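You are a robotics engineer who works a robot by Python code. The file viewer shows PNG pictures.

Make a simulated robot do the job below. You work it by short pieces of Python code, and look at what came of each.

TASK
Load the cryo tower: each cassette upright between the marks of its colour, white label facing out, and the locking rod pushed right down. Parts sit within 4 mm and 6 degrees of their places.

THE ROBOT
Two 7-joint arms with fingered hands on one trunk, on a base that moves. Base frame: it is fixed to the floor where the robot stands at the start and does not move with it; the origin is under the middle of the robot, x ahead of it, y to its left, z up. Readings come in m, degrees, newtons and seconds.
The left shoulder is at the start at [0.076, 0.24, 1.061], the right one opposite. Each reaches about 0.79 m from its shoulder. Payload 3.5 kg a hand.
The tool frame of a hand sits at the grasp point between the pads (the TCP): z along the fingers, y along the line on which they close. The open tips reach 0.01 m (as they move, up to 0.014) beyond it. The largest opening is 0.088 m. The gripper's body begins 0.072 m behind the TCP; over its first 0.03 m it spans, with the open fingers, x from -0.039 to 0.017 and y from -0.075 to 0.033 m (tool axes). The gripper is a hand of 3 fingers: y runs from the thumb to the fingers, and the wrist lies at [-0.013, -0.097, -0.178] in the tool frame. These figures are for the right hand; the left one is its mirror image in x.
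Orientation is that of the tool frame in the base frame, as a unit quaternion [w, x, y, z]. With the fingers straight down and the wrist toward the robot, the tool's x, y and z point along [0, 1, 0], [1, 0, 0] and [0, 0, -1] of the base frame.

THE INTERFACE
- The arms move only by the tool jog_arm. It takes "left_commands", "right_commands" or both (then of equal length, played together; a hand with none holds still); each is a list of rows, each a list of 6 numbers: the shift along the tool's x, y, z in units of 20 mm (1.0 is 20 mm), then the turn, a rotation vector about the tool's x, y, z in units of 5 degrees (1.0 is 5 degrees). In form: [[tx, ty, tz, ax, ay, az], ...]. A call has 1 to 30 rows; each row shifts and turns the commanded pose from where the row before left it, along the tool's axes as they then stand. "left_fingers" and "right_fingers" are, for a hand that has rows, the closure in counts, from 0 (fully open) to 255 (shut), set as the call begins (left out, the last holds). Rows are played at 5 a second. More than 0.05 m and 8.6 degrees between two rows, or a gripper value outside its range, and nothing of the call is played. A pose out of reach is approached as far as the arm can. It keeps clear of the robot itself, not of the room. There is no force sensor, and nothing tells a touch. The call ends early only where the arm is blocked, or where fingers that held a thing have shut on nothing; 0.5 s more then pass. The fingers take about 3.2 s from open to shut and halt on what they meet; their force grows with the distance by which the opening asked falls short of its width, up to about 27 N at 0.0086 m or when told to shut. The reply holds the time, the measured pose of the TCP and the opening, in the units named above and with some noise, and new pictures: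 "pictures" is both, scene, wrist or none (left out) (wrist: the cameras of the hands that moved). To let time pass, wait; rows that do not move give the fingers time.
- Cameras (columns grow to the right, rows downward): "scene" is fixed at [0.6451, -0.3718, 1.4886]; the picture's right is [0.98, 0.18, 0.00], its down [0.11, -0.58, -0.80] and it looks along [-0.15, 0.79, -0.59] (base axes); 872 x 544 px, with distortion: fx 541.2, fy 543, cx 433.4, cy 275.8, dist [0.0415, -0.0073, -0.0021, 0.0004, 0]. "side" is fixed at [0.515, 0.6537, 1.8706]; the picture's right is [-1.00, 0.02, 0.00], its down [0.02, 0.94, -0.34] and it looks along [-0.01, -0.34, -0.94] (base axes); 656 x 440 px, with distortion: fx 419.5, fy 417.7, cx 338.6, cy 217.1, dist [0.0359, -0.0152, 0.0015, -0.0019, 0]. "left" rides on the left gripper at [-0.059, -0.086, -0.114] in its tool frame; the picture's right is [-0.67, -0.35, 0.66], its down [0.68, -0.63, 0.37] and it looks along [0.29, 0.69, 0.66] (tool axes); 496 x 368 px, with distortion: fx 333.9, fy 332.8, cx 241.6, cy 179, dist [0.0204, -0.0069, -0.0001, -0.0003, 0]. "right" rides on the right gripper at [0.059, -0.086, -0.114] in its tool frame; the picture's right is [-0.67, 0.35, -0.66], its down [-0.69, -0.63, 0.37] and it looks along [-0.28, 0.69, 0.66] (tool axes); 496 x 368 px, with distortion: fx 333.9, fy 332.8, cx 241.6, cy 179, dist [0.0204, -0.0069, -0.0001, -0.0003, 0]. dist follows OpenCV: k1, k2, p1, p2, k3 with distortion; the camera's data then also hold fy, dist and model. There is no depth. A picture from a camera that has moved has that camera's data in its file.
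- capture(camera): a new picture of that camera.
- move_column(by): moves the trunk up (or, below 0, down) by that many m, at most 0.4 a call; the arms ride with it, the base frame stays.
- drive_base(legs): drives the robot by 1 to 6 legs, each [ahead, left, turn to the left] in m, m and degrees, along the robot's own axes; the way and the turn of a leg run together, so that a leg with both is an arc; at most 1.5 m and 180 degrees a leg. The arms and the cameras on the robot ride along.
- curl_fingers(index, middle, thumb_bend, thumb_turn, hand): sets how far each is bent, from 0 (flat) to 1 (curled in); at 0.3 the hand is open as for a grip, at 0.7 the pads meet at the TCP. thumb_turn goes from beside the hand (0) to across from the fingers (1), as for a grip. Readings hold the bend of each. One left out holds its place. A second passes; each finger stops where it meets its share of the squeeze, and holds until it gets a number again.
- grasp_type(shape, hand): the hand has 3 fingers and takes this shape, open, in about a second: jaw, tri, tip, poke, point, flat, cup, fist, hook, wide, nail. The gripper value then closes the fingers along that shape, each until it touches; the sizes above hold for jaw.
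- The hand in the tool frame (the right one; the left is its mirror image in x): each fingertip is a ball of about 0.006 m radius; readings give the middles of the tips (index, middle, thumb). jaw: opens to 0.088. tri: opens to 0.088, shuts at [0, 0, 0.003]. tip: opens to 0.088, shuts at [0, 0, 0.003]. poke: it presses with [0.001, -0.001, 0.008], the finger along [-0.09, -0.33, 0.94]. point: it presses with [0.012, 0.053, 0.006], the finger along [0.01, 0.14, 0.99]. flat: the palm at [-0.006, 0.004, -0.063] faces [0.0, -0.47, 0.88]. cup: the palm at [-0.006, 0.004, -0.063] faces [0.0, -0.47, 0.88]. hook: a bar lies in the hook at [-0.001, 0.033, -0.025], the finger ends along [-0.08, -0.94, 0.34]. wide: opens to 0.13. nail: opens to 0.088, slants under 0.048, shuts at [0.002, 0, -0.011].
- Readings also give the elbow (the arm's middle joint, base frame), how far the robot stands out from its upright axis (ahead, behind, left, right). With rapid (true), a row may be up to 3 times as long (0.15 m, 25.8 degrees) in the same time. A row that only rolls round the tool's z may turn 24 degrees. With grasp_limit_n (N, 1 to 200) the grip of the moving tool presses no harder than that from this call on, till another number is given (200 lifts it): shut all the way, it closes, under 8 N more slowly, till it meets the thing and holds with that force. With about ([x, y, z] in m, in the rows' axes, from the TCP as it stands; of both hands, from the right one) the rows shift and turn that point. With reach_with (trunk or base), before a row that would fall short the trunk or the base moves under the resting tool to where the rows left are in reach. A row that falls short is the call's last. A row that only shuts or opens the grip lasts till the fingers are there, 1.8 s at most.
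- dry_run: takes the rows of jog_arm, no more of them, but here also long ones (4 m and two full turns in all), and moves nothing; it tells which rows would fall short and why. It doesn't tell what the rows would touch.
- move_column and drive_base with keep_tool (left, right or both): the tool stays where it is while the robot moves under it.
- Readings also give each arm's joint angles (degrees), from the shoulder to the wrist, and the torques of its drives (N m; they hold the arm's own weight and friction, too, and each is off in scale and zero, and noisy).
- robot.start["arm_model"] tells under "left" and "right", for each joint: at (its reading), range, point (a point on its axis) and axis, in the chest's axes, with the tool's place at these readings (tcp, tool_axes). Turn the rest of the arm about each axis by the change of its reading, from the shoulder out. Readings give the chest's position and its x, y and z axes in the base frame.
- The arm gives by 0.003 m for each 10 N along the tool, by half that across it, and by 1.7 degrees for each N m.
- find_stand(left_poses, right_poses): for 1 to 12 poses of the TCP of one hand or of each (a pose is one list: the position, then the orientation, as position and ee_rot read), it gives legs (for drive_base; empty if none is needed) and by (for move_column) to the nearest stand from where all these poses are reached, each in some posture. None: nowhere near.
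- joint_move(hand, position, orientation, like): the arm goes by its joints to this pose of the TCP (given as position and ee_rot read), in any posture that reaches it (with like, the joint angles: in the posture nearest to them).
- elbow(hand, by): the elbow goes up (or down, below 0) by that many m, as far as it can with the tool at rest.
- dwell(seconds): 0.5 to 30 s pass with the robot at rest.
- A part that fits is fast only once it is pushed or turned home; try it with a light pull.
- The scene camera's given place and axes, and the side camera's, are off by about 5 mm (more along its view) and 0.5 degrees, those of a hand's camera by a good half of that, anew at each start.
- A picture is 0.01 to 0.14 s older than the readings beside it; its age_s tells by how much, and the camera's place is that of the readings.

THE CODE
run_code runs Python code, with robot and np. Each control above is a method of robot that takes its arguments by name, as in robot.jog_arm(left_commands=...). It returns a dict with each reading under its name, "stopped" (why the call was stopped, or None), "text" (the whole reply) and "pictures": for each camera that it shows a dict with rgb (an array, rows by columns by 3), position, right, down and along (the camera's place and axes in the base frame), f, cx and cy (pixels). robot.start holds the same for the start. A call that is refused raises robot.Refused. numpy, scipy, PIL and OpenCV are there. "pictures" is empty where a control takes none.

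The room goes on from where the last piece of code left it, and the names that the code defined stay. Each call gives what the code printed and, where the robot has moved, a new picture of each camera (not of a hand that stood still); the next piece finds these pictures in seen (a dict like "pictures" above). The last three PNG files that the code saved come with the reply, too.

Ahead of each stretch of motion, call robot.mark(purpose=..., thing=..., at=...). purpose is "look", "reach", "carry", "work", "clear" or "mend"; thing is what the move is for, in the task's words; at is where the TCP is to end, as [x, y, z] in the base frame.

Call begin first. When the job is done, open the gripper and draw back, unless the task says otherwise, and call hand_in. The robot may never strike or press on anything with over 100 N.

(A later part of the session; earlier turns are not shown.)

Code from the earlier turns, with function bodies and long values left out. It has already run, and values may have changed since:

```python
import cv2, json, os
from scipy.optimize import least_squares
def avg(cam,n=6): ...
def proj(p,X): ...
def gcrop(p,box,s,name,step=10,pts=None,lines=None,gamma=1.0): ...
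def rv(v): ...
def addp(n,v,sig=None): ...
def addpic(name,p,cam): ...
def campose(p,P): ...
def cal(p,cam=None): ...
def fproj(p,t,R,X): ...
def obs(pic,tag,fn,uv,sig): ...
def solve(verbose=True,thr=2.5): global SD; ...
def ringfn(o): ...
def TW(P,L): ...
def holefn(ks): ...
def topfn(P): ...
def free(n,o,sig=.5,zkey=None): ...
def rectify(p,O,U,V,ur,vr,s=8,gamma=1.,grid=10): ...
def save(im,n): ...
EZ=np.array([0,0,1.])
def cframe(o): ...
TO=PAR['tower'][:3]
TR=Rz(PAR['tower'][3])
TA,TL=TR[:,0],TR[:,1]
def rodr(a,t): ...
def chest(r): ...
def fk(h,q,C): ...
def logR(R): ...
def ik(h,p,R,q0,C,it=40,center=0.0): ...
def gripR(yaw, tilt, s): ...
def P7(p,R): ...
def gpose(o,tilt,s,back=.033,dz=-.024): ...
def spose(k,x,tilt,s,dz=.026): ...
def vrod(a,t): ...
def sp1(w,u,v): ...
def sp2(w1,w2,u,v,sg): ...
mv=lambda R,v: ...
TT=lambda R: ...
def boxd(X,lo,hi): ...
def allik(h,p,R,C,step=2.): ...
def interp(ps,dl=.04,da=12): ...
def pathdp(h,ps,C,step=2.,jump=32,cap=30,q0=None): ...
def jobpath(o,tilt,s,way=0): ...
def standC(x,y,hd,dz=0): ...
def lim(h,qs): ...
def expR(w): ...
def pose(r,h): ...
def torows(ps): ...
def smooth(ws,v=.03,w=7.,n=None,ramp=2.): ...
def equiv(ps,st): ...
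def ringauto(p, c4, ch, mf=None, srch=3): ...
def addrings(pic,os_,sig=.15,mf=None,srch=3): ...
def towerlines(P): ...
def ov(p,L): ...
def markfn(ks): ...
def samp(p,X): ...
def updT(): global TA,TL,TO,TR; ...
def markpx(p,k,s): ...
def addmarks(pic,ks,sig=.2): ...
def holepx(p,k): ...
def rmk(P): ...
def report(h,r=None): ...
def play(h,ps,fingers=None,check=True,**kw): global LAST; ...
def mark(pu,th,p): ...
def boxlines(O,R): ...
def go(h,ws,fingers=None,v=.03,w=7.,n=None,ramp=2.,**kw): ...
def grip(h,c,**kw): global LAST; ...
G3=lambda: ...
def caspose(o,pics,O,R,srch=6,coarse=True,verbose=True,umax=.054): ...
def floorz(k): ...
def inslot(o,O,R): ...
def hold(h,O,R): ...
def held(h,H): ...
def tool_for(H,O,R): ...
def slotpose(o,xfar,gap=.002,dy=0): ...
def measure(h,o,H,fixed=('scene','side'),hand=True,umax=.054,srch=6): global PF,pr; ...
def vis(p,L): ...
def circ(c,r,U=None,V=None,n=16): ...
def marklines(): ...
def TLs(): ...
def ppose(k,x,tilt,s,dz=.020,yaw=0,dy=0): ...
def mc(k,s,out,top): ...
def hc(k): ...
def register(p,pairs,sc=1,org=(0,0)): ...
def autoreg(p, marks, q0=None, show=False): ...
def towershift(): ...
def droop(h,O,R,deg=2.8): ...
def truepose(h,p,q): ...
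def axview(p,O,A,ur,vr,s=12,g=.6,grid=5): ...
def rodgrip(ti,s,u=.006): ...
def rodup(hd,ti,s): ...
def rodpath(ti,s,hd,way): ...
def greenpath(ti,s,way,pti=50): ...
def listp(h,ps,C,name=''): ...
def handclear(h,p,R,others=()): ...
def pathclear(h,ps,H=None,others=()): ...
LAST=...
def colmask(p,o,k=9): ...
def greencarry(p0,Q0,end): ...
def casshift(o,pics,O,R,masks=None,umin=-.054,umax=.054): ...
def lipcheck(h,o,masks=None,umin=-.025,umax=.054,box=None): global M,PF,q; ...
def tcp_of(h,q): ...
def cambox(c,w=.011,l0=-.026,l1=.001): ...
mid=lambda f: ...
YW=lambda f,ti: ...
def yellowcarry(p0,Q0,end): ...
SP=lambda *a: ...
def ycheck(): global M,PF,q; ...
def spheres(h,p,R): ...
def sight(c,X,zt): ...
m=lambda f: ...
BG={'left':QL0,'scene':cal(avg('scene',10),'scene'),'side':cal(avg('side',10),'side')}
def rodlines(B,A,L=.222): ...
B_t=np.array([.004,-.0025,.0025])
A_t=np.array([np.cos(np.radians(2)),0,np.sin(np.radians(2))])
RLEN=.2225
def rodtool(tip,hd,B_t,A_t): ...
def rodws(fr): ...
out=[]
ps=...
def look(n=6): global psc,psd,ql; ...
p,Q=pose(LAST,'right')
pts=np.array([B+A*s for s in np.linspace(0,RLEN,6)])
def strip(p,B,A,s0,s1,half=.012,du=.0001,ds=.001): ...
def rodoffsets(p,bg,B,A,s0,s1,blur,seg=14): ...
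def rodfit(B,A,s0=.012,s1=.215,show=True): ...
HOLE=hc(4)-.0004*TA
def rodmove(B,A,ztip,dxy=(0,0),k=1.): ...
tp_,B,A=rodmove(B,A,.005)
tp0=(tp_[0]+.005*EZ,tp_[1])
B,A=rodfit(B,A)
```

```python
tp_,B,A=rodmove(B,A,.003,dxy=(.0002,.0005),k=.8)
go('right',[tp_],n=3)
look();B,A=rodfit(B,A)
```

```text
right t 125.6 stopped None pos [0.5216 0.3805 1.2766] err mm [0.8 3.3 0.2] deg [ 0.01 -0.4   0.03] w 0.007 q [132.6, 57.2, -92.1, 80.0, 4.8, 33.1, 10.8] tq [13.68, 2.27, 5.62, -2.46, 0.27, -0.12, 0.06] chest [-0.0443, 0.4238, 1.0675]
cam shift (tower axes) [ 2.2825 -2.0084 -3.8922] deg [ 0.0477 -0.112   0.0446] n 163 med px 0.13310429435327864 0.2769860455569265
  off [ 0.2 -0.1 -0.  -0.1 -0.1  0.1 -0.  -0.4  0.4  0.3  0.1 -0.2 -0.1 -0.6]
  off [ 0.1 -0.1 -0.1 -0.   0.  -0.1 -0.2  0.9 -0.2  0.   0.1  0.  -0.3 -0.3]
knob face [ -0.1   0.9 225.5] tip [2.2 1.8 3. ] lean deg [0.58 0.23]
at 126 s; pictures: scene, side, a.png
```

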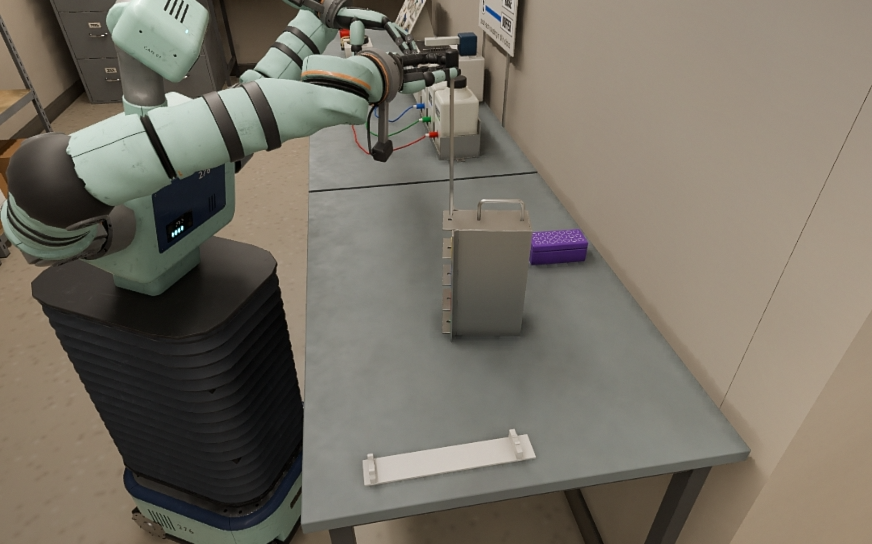

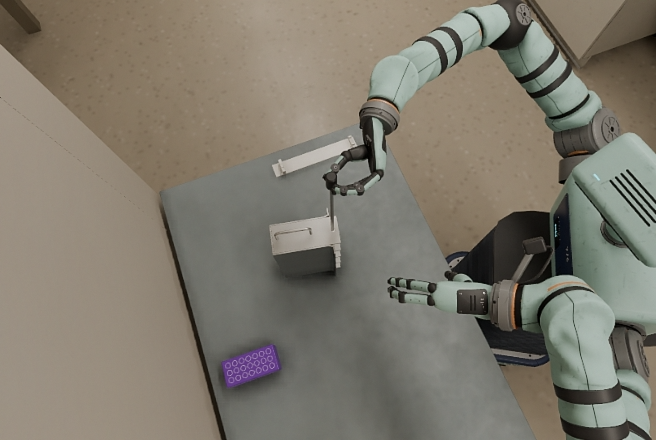

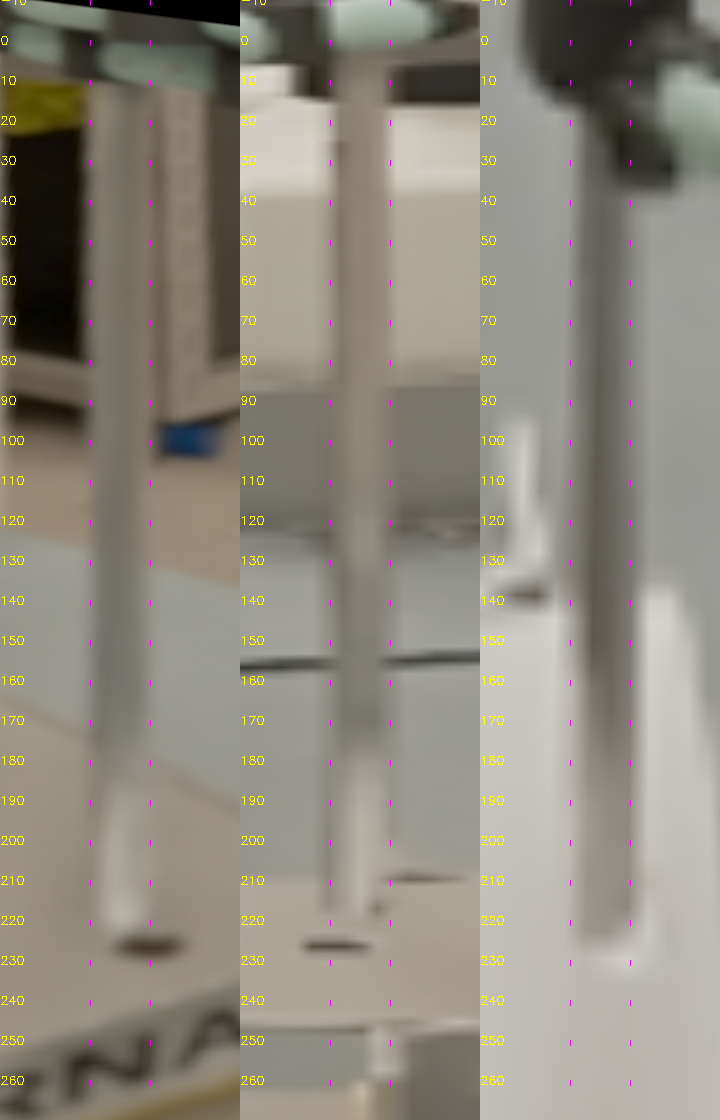

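```python
tp_,B,A=rodmove(B,A,.0025,dxy=(.0001,.0001),k=.9)
go('right',[tp_],n=3)
look();B,A=rodfit(B,A)
```

```text
right t 126.6 stopped None pos [0.5218 0.3773 1.2774] err mm [ 0.  -2.4  1.3] deg [0.05 0.04 0.09] w 0.007 q [132.9, 57.2, -92.6, 79.5, 4.6, 33.8, 11.3] tq [13.42, 2.89, 5.75, -2.76, 0.33, -0.1, 0.04] chest [-0.0443, 0.4238, 1.0675]
cam shift (tower axes) [ 2.3609 -2.0355 -3.8057] deg [ 0.0606 -0.0974  0.0462] n 161 med px 0.1267196321443148 0.27789246689484387
  off [ 0.2 -0.  -0.1 -0.1 -0.1  0.1 -0.   0.5  0.2 -0.   0.1 -0.2 -0.3 -0.7]
  off [-0.  -0.  -0.1  0.1  0.   0.   0.3 -0.4 -0.  -0.2 -0.1  0.2  0.2 -0.2]
knob face [  0.3  -0.7 225. ] tip [ 0.6 -0.3  2.5] lean deg [0.07 0.13]
at 127 s; pictures: scene, side, a.png
```

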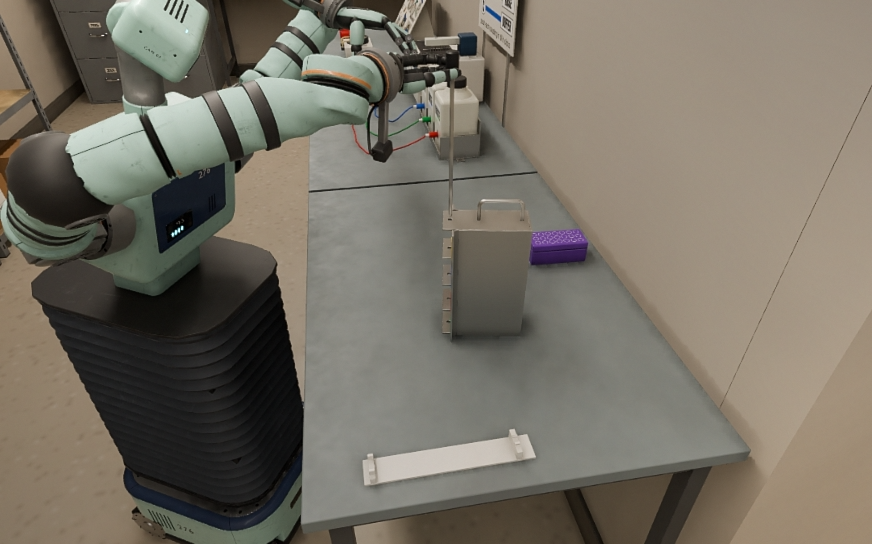

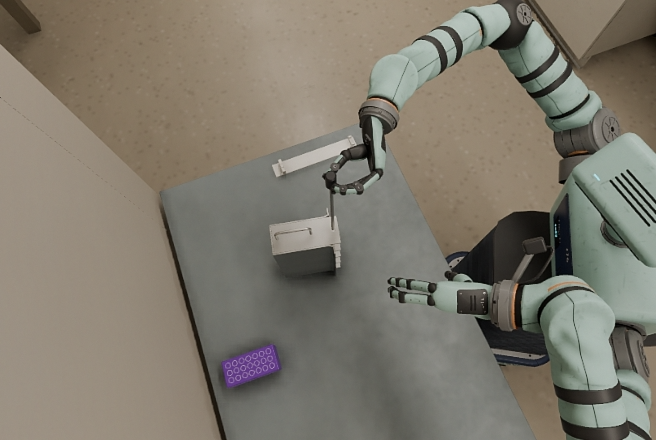

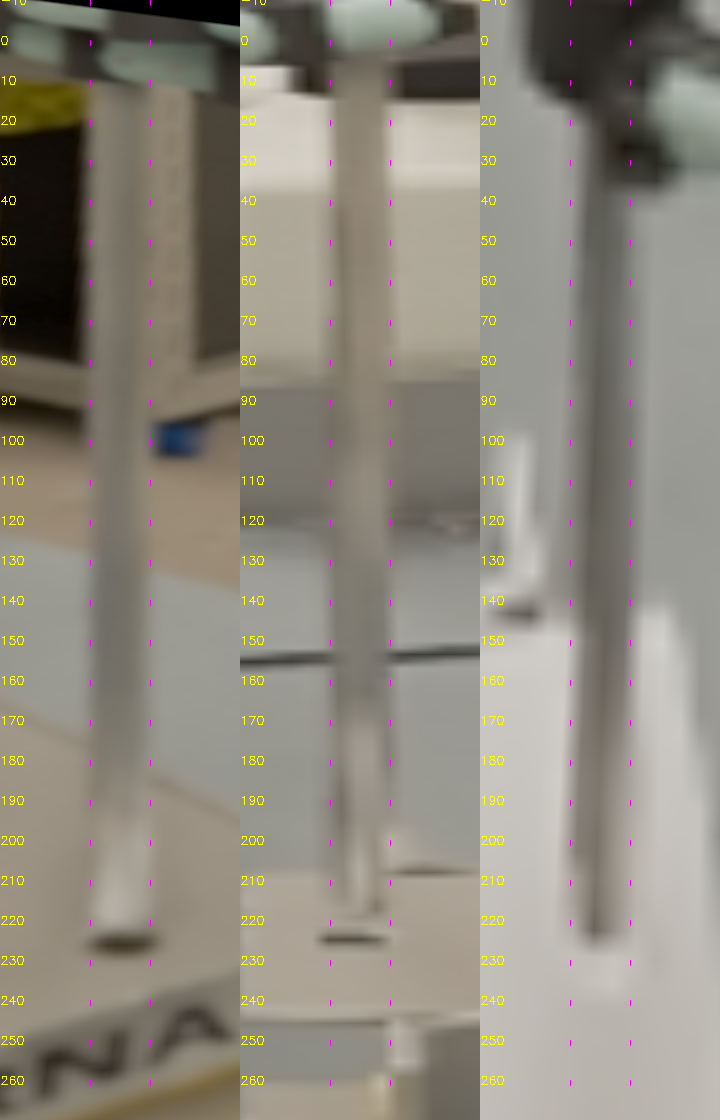

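```python
B=B-.0028*A
def rodshift(dz,dxy=(0,0),rot=(0,0),v=.006,**kw):
    global B,A
    p,Q=pose(LAST,'right');sh=dxy[0]*TA+dxy[1]*TL-dz*EZ;D=expR(np.radians(-rot[0])*TL+np.radians(rot[1])*TA)   # rot: lean of the tip toward +x, +y
    go('right',[(B+sh+D@(p-B),D@Q)],v=v,w=1.,**kw);B=B+sh;A=D@A
KR0=avg('right',2)
rodshift(.0085,(.0005,.0008),v=.0025)
look();B,A=rodfit(B,A);gcrop(avg('right',2),(150,160,310,340),4,'c.png',gamma=.5);gcrop(KR0,(150,160,310,340),4,'b.png',gamma=.5)
```

```text
right t 128.1 stopped None pos [0.5211 0.3784 1.2671] err mm [-1.1  0.2 -1.8] deg [ 0.02 -0.08 -0.02] w 0.007 q [131.6, 57.6, -91.8, 81.0, 4.9, 32.6, 10.5] tq [13.22, 2.99, 6.02, -2.31, 0.32, -0.12, 0.07] chest [-0.0443, 0.4238, 1.0675]
cam shift (tower axes) [ 2.5873 -2.0188 -4.0374] deg [ 0.0461 -0.0977  0.0302] n 164 med px 0.1083919416970831 0.29280935652501267
  off [ 0.1 -0.  -0.1 -0.  -0.1  0.  -0.1  0.3  0.   0.   0.2 -0.2 -0.8 -1.1]
  off [-0.  -0.   0.  -0.  -0.   0.4 -0.7 -0.6 -0.2 -0.2  0.   0.2  0.1 -0.3]
knob face [  0.2  -0.6 219.3] tip [ 0.6 -0.4 -3.2] lean deg [0.11 0.06]
at 128 s; pictures: scene, right, side, a.png, c.png, b.png
```

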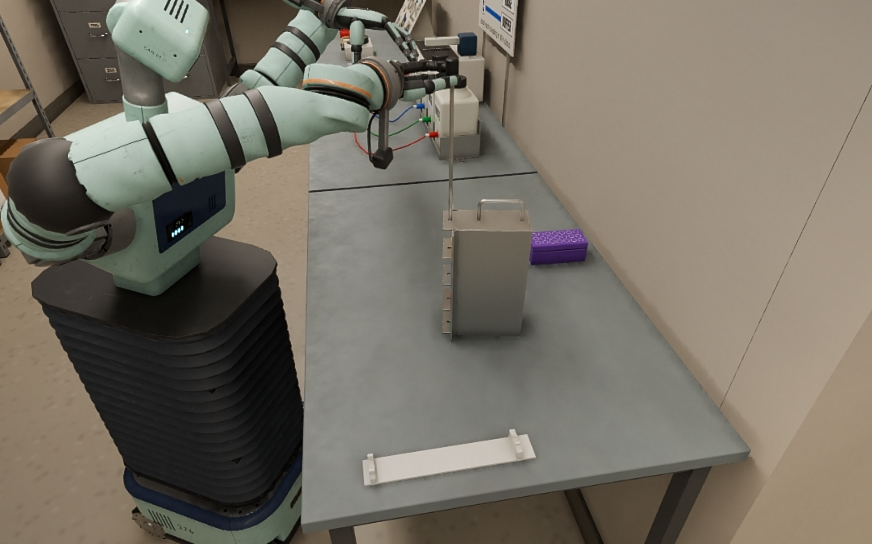

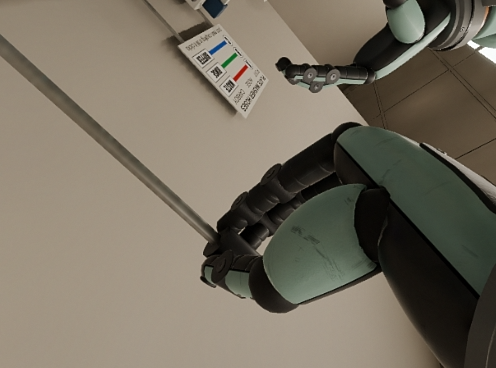

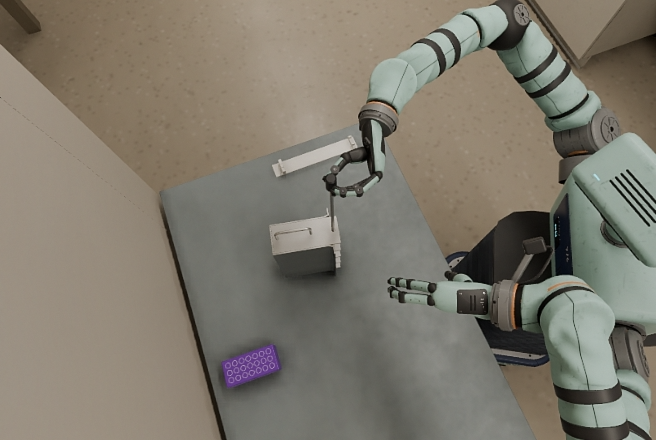

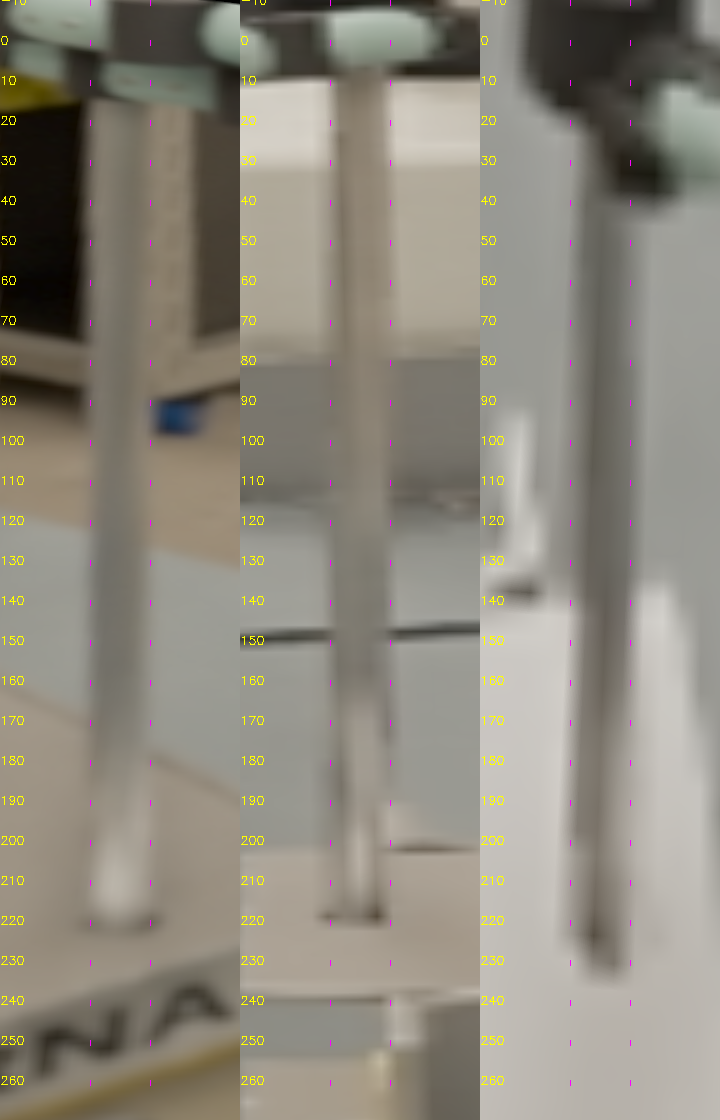

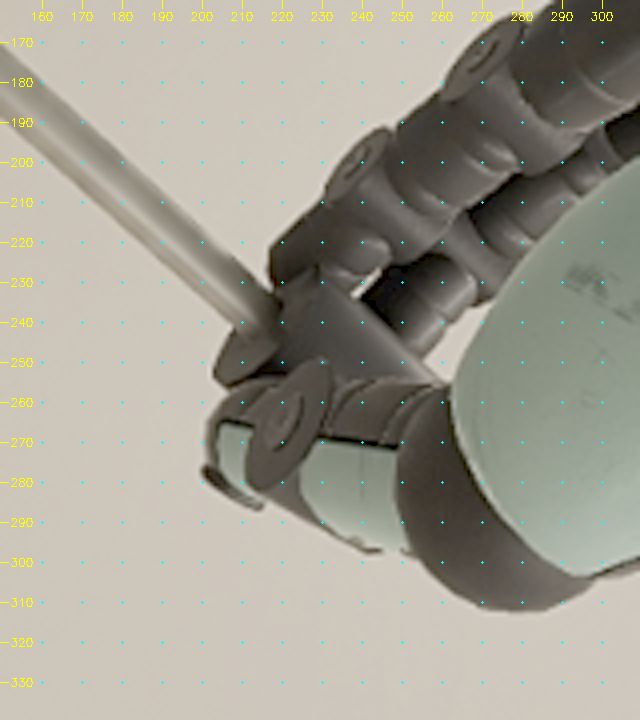

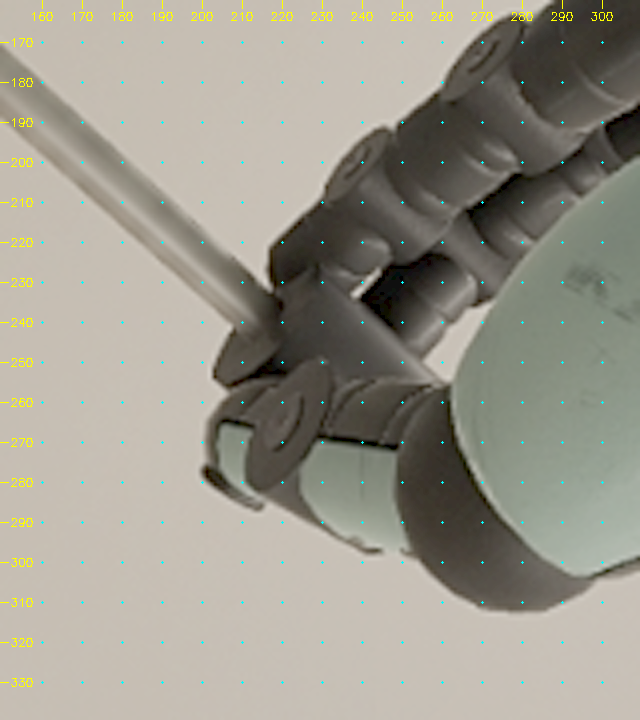

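```python
def slip():
    a=avg('right',2);g=lambda p,b:cv2.cvtColor(p['rgb'],cv2.COLOR_RGB2GRAY)[b[1]:b[3],b[0]:b[2]].astype(np.float32)**.5
    cc,W=cv2.findTransformECC(g(KR0,(192,222,222,258)),g(a,(192,222,222,258)),np.eye(2,3,dtype=np.float32),cv2.MOTION_TRANSLATION,(3,100,1e-6),None,3);print('knob shift px',round(cc,3),np.round(W[:,2],2))
    save(np.hstack([cv2.resize((255*(x['rgb'][20:330,0:300]/255)**.6).astype(np.uint8),None,fx=2.4,fy=2.4,interpolation=cv2.INTER_CUBIC) for x in(KR0,a)]),'b.png')
rodshift(.044,(-.0004,.0005),v=.006)
look();B,A=rodfit(B,A,s1=.165);slip();towershift()
```

```text
right t 130.4 stopped None pos [0.5212 0.3777 1.2249] err mm [ 0.6 -1.1  1.8] deg [-0.04  0.16 -0.  ] w 0.0071 q [125.1, 58.8, -88.3, 86.4, 5.9, 28.2, 6.5] tq [13.24, 2.74, 6.41, -2.24, 0.26, -0.04, -0.01] chest [-0.0443, 0.4238, 1.0675]
cam shift (tower axes) [ 2.4168 -1.9165 -3.9446] deg [ 0.0542 -0.1097  0.0231] n 164 med px 0.11835727324232097 0.2970449580151448
  off [-0.9 -0.1  0.  -0.1 -0.3 -0.1  0.1  0.3 -0.1  0.1]
  off [ 0.  -0.1  0.3 -0.4  0.9 -0.1 -0.2 -0.1  0.   0.1]
knob face [  0.2  -1.1 175.3] tip [  1.1  -1.2 -47.2] lean deg [ 0.25 -0.01]
knob shift px 0.991 [0.41 0.06]
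tower shift px [('scene', 0.963, array([-0.13, -0.05], dtype=float32)), ('side', 0.996, array([-0.01,  0.02], dtype=float32))]
at 130 s; pictures: scene, right, side, a.png, b.png
```

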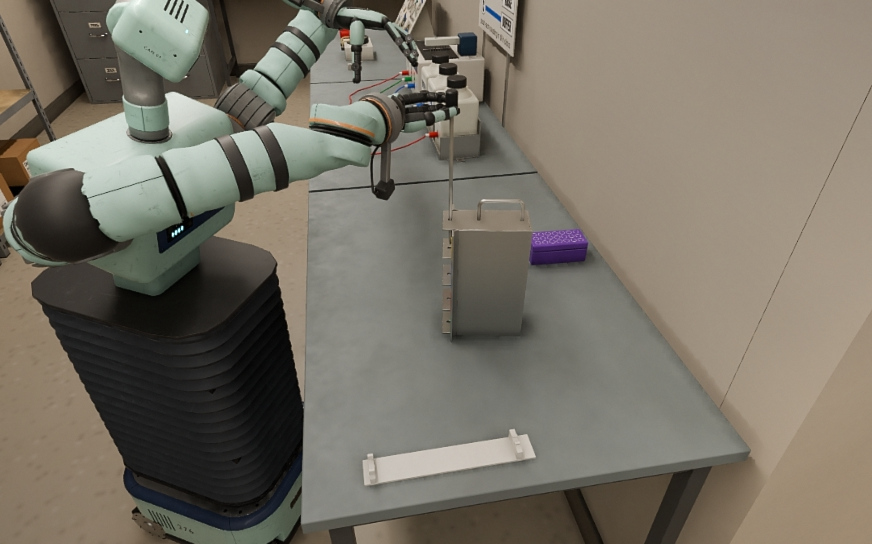

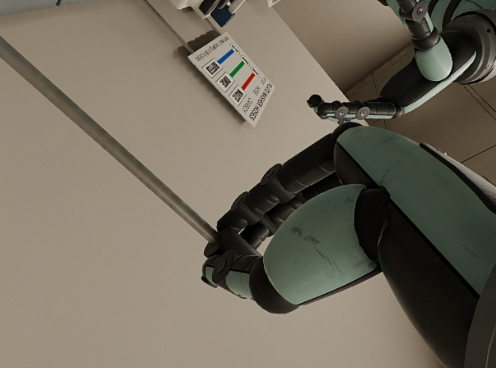

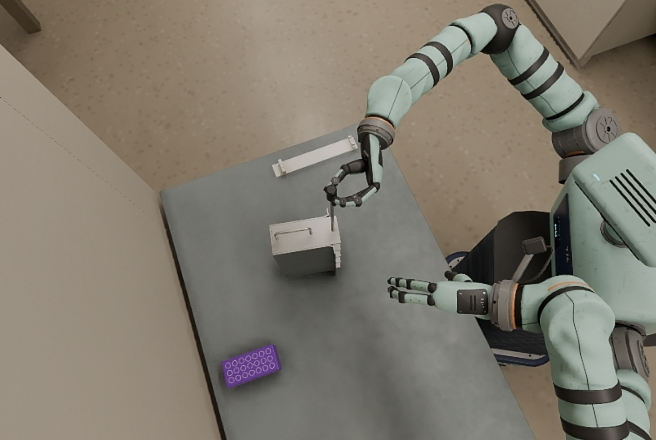

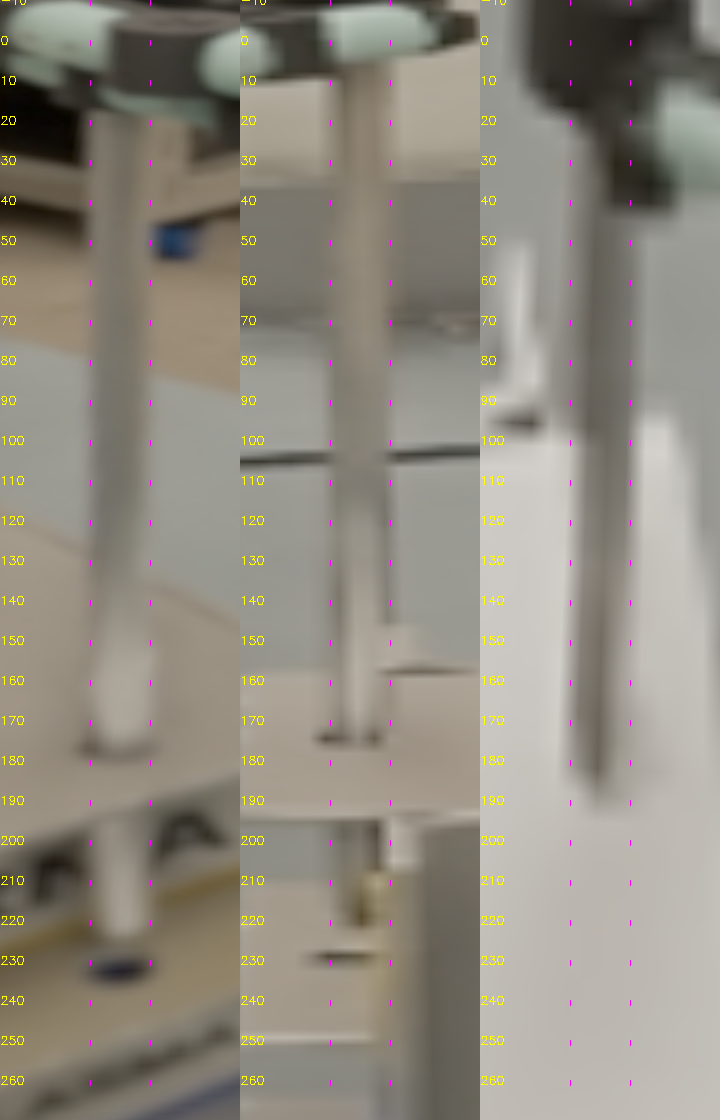

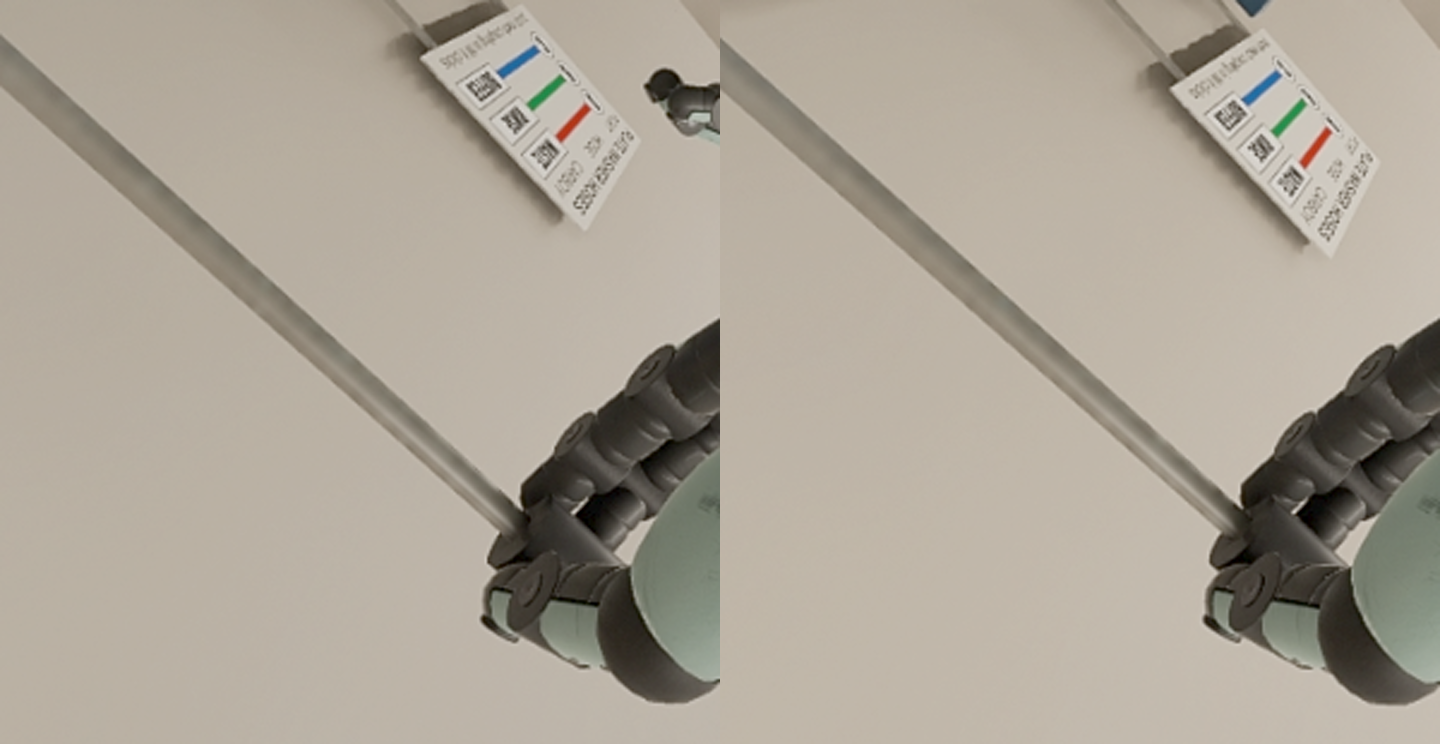

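```python
print(B,A,(B-TO)@TA,(B-TO)@TL,B[2]-TO[2])
look()
B,A=rodfit(B,A,s1=0.17)
slip();towershift()
```

```text
[0.5253 0.376  1.2181] [ 0.0043  0.0005 -1.    ] 0.0007546236980314052 -0.0011418477968161438 0.17529985968772088
cam shift (tower axes) [ 2.243  -1.9948 -3.7864] deg [ 0.062  -0.1111  0.0509] n 162 med px 0.12686774478049054 0.28843820841621604
  off [-0.9 -0.1  0.   0.  -0.3 -0.1  0.1  0.3 -0.1  0.1 -0.8]
  off [ 0.  -0.1  0.3 -0.4  0.9 -0.1 -0.2 -0.1 -0.   0.1  0.1]
knob face [  0.1  -1.1 175.3] tip [  1.2  -1.2 -47.2] lean deg [ 0.3  -0.02]
knob shift px 0.992 [0.41 0.05]
tower shift px [('scene', 0.963, array([-0.14, -0.05], dtype=float32)), ('side', 0.996, array([-0.01,  0.02], dtype=float32))]
at 130 s; pictures: a.png, b.png
```

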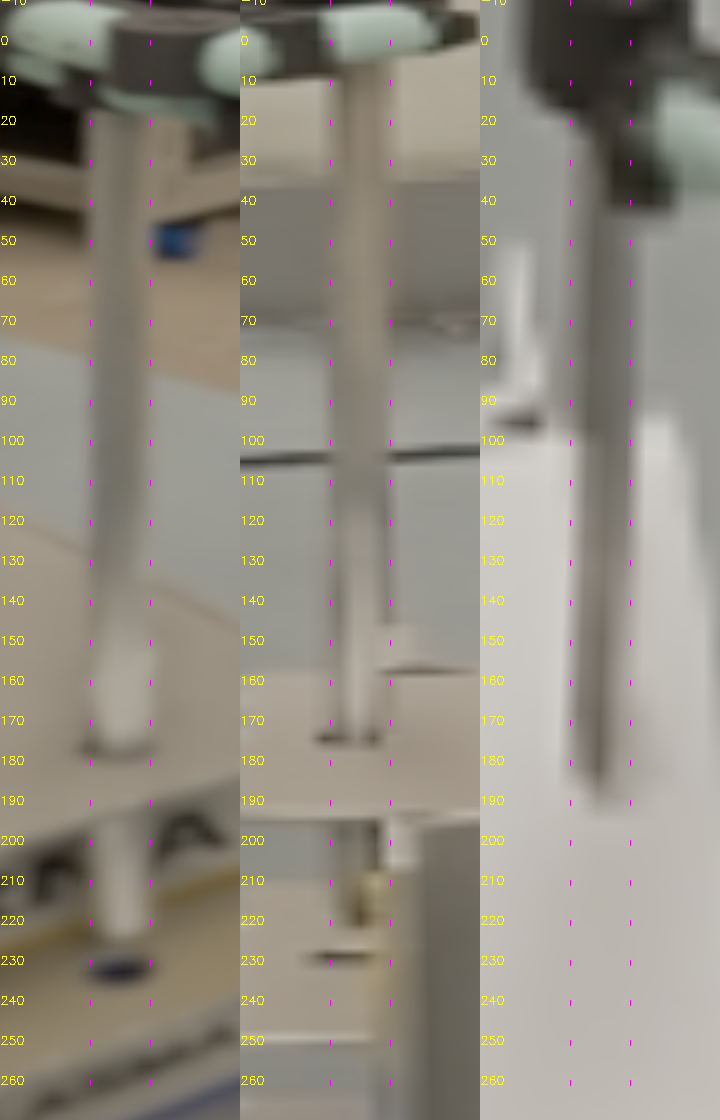

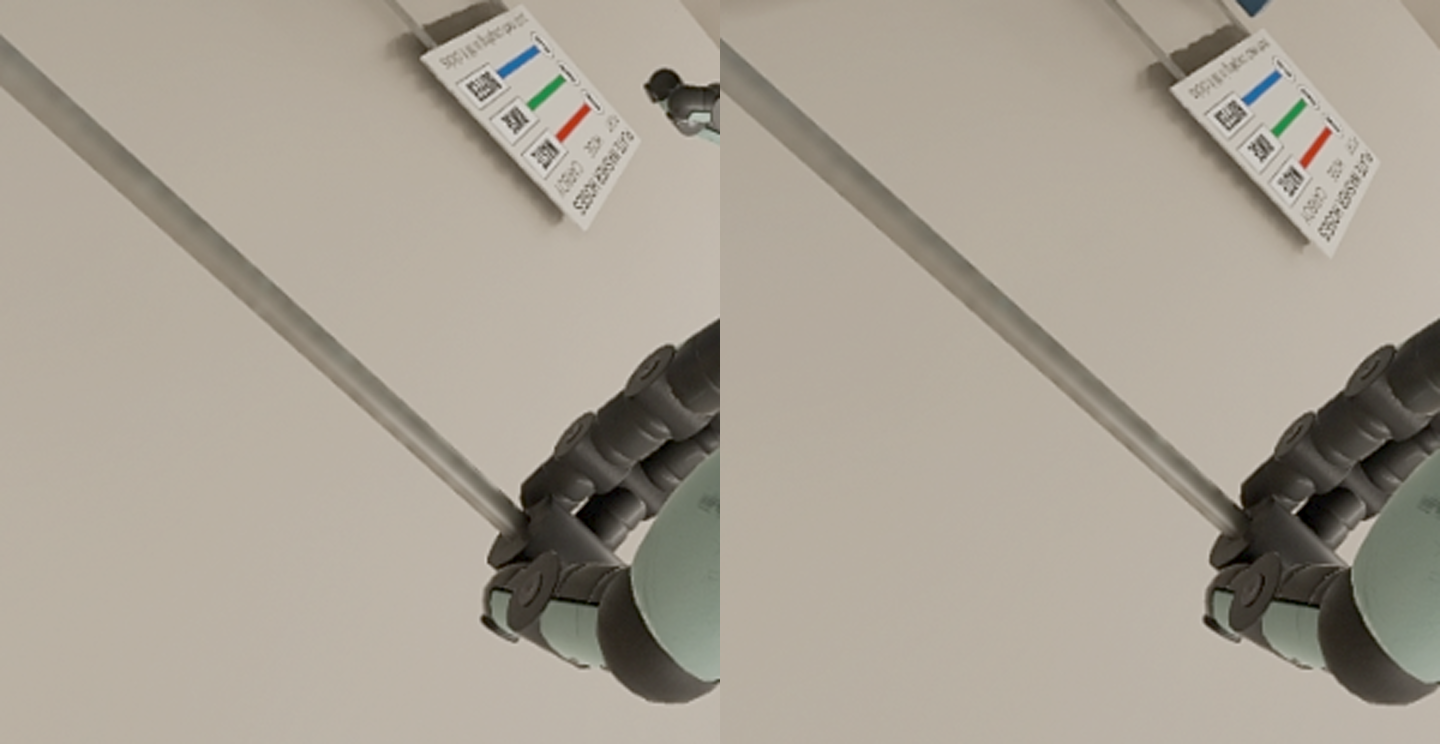

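```python
p,Q=pose(LAST,'right')
mark('work','locking rod',p-0.168*EZ)
rodshift(0.020,dxy=(-0.0007,0.0006),v=.004)
print(LAST['stopped'],pose(LAST,'right')[0])
look()
B,A=rodfit(B,A,s1=0.15)
slip();towershift()
```

```text
right t 132.2 stopped None pos [0.5199 0.3809 1.2044] err mm [-0.5  2.7 -0.5] deg [ 0.1  -0.05  0.1 ] w 0.0071 q [123.2, 59.0, -88.5, 89.0, 9.7, 26.0, 2.1] tq [13.06, 3.57, 6.72, -1.8, 0.32, -0.11, 0.0] chest [-0.0441, 0.4238, 1.0676]
None [0.5199 0.3809 1.2044]
cam shift (tower axes) [ 2.1644 -2.0106 -3.8567] deg [ 0.0419 -0.117   0.0696] n 164 med px 0.1179859096321983 0.2937213980323136
  off [ 4.1 -0.3 -0.8  0.1 -0.1  0.   0.1 -0.  -0.2]
  off [-0.1  0.2  0.6 -0.  -0.1 -0.1  0.  -0.  -0. ]
knob face [ -1.8   1.9 155.3] tip [  0.4  -0.5 -67.2] lean deg [ 0.57 -0.62]
knob shift px 0.981 [0.45 0.41]
tower shift px [('scene', 0.97, array([-0.08, -0.04], dtype=float32)), ('side', 0.996, array([0.02, 0.02], dtype=float32))]
at 132 s; pictures: scene, right, side, a.png, b.png
```

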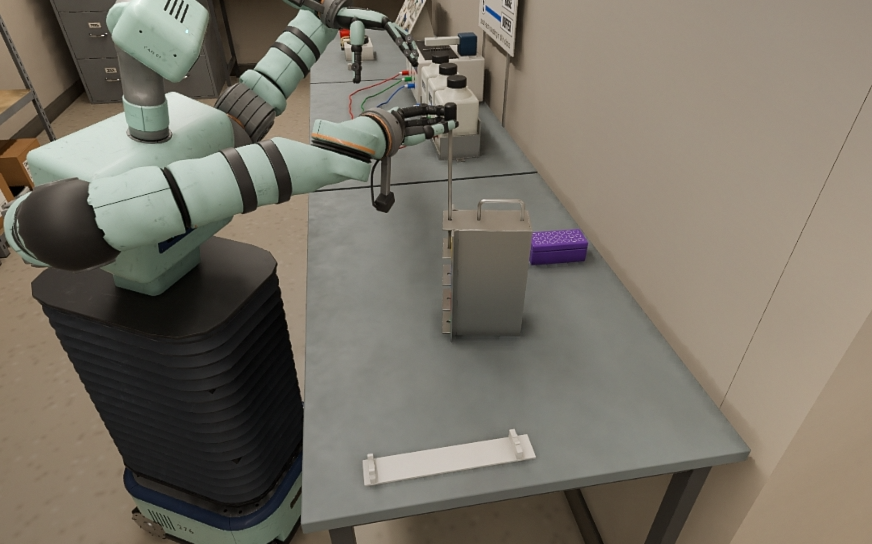

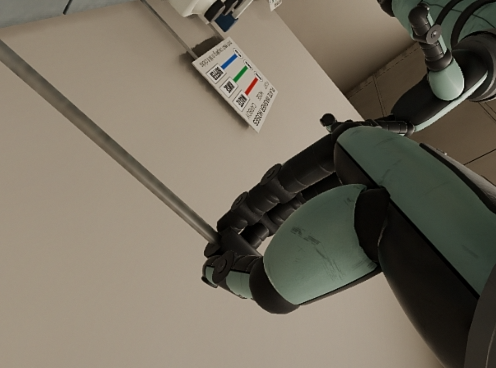

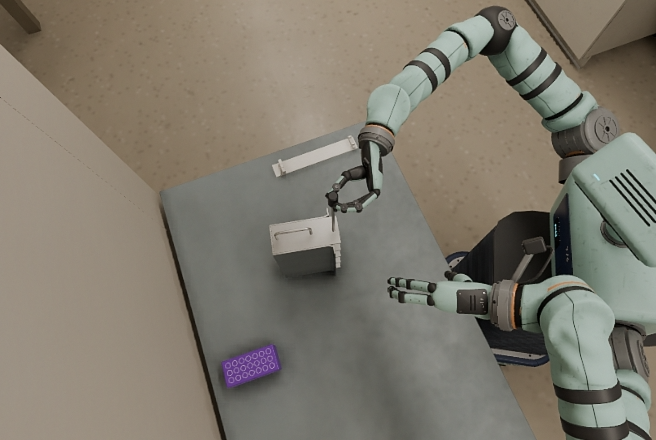

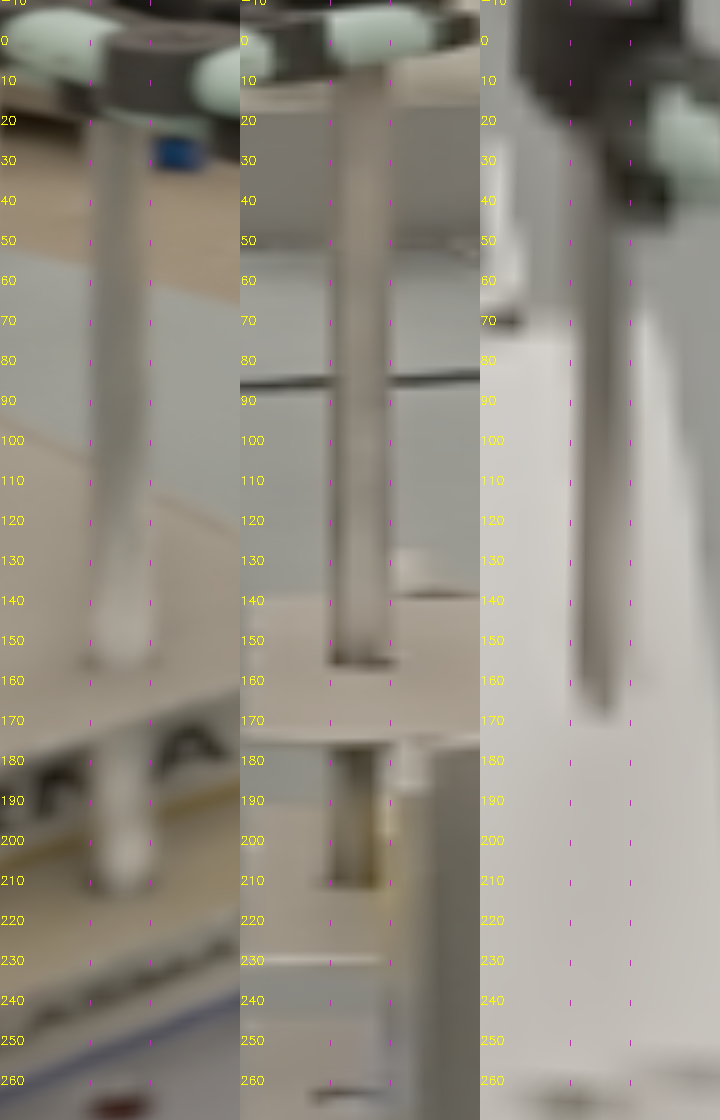

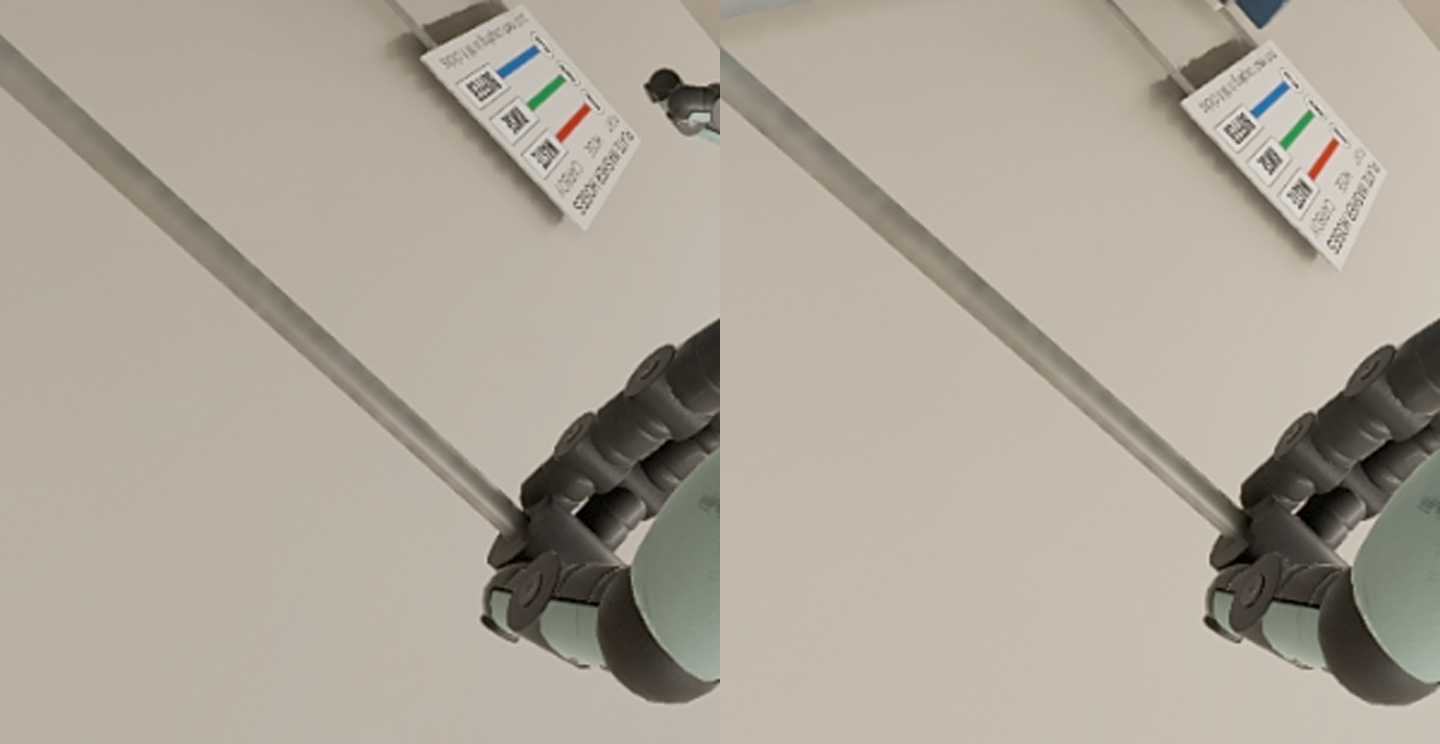

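```python
rodshift(0.055,dxy=(0.0011,-0.0006),v=.005)
print(LAST['stopped'],pose(LAST,'right')[0])
look()
B,A=rodfit(B,A,s1=0.098)
slip();towershift()
```

```text
right t 135.2 stopped None pos [0.5196 0.3781 1.1492] err mm [-1.5 -2.4 -0.2] deg [ 0.02 -0.08 -0.02] w 0.0071 q [113.5, 59.0, -83.6, 93.2, 9.8, 22.4, -3.8] tq [13.19, 3.22, 6.83, -1.72, 0.24, -0.01, 0.01] chest [-0.0443, 0.4238, 1.0676]
None [0.5196 0.3781 1.1492]
cam shift (tower axes) [ 2.3636 -1.8831 -3.8117] deg [ 0.055  -0.1154  0.0211] n 161 med px 0.12829272221833574 0.3040322514776934
  off [ 2.6 -7.  -0.2 -0.   0.  -0. ]
  off [ 0.1  0.  -0.  -0.  -0.  -0. ]
knob face [ -1.3  -2.4 100.3] tip [   1.1    2.8 -122.1] lean deg [0.62 1.36]
knob shift px 0.985 [0.46 0.31]
tower shift px [('scene', 0.945, array([-0.21, -0.04], dtype=float32)), ('side', 0.996, array([-0.02,  0.04], dtype=float32))]
at 135 s; pictures: scene, right, side, a.png, b.png
```

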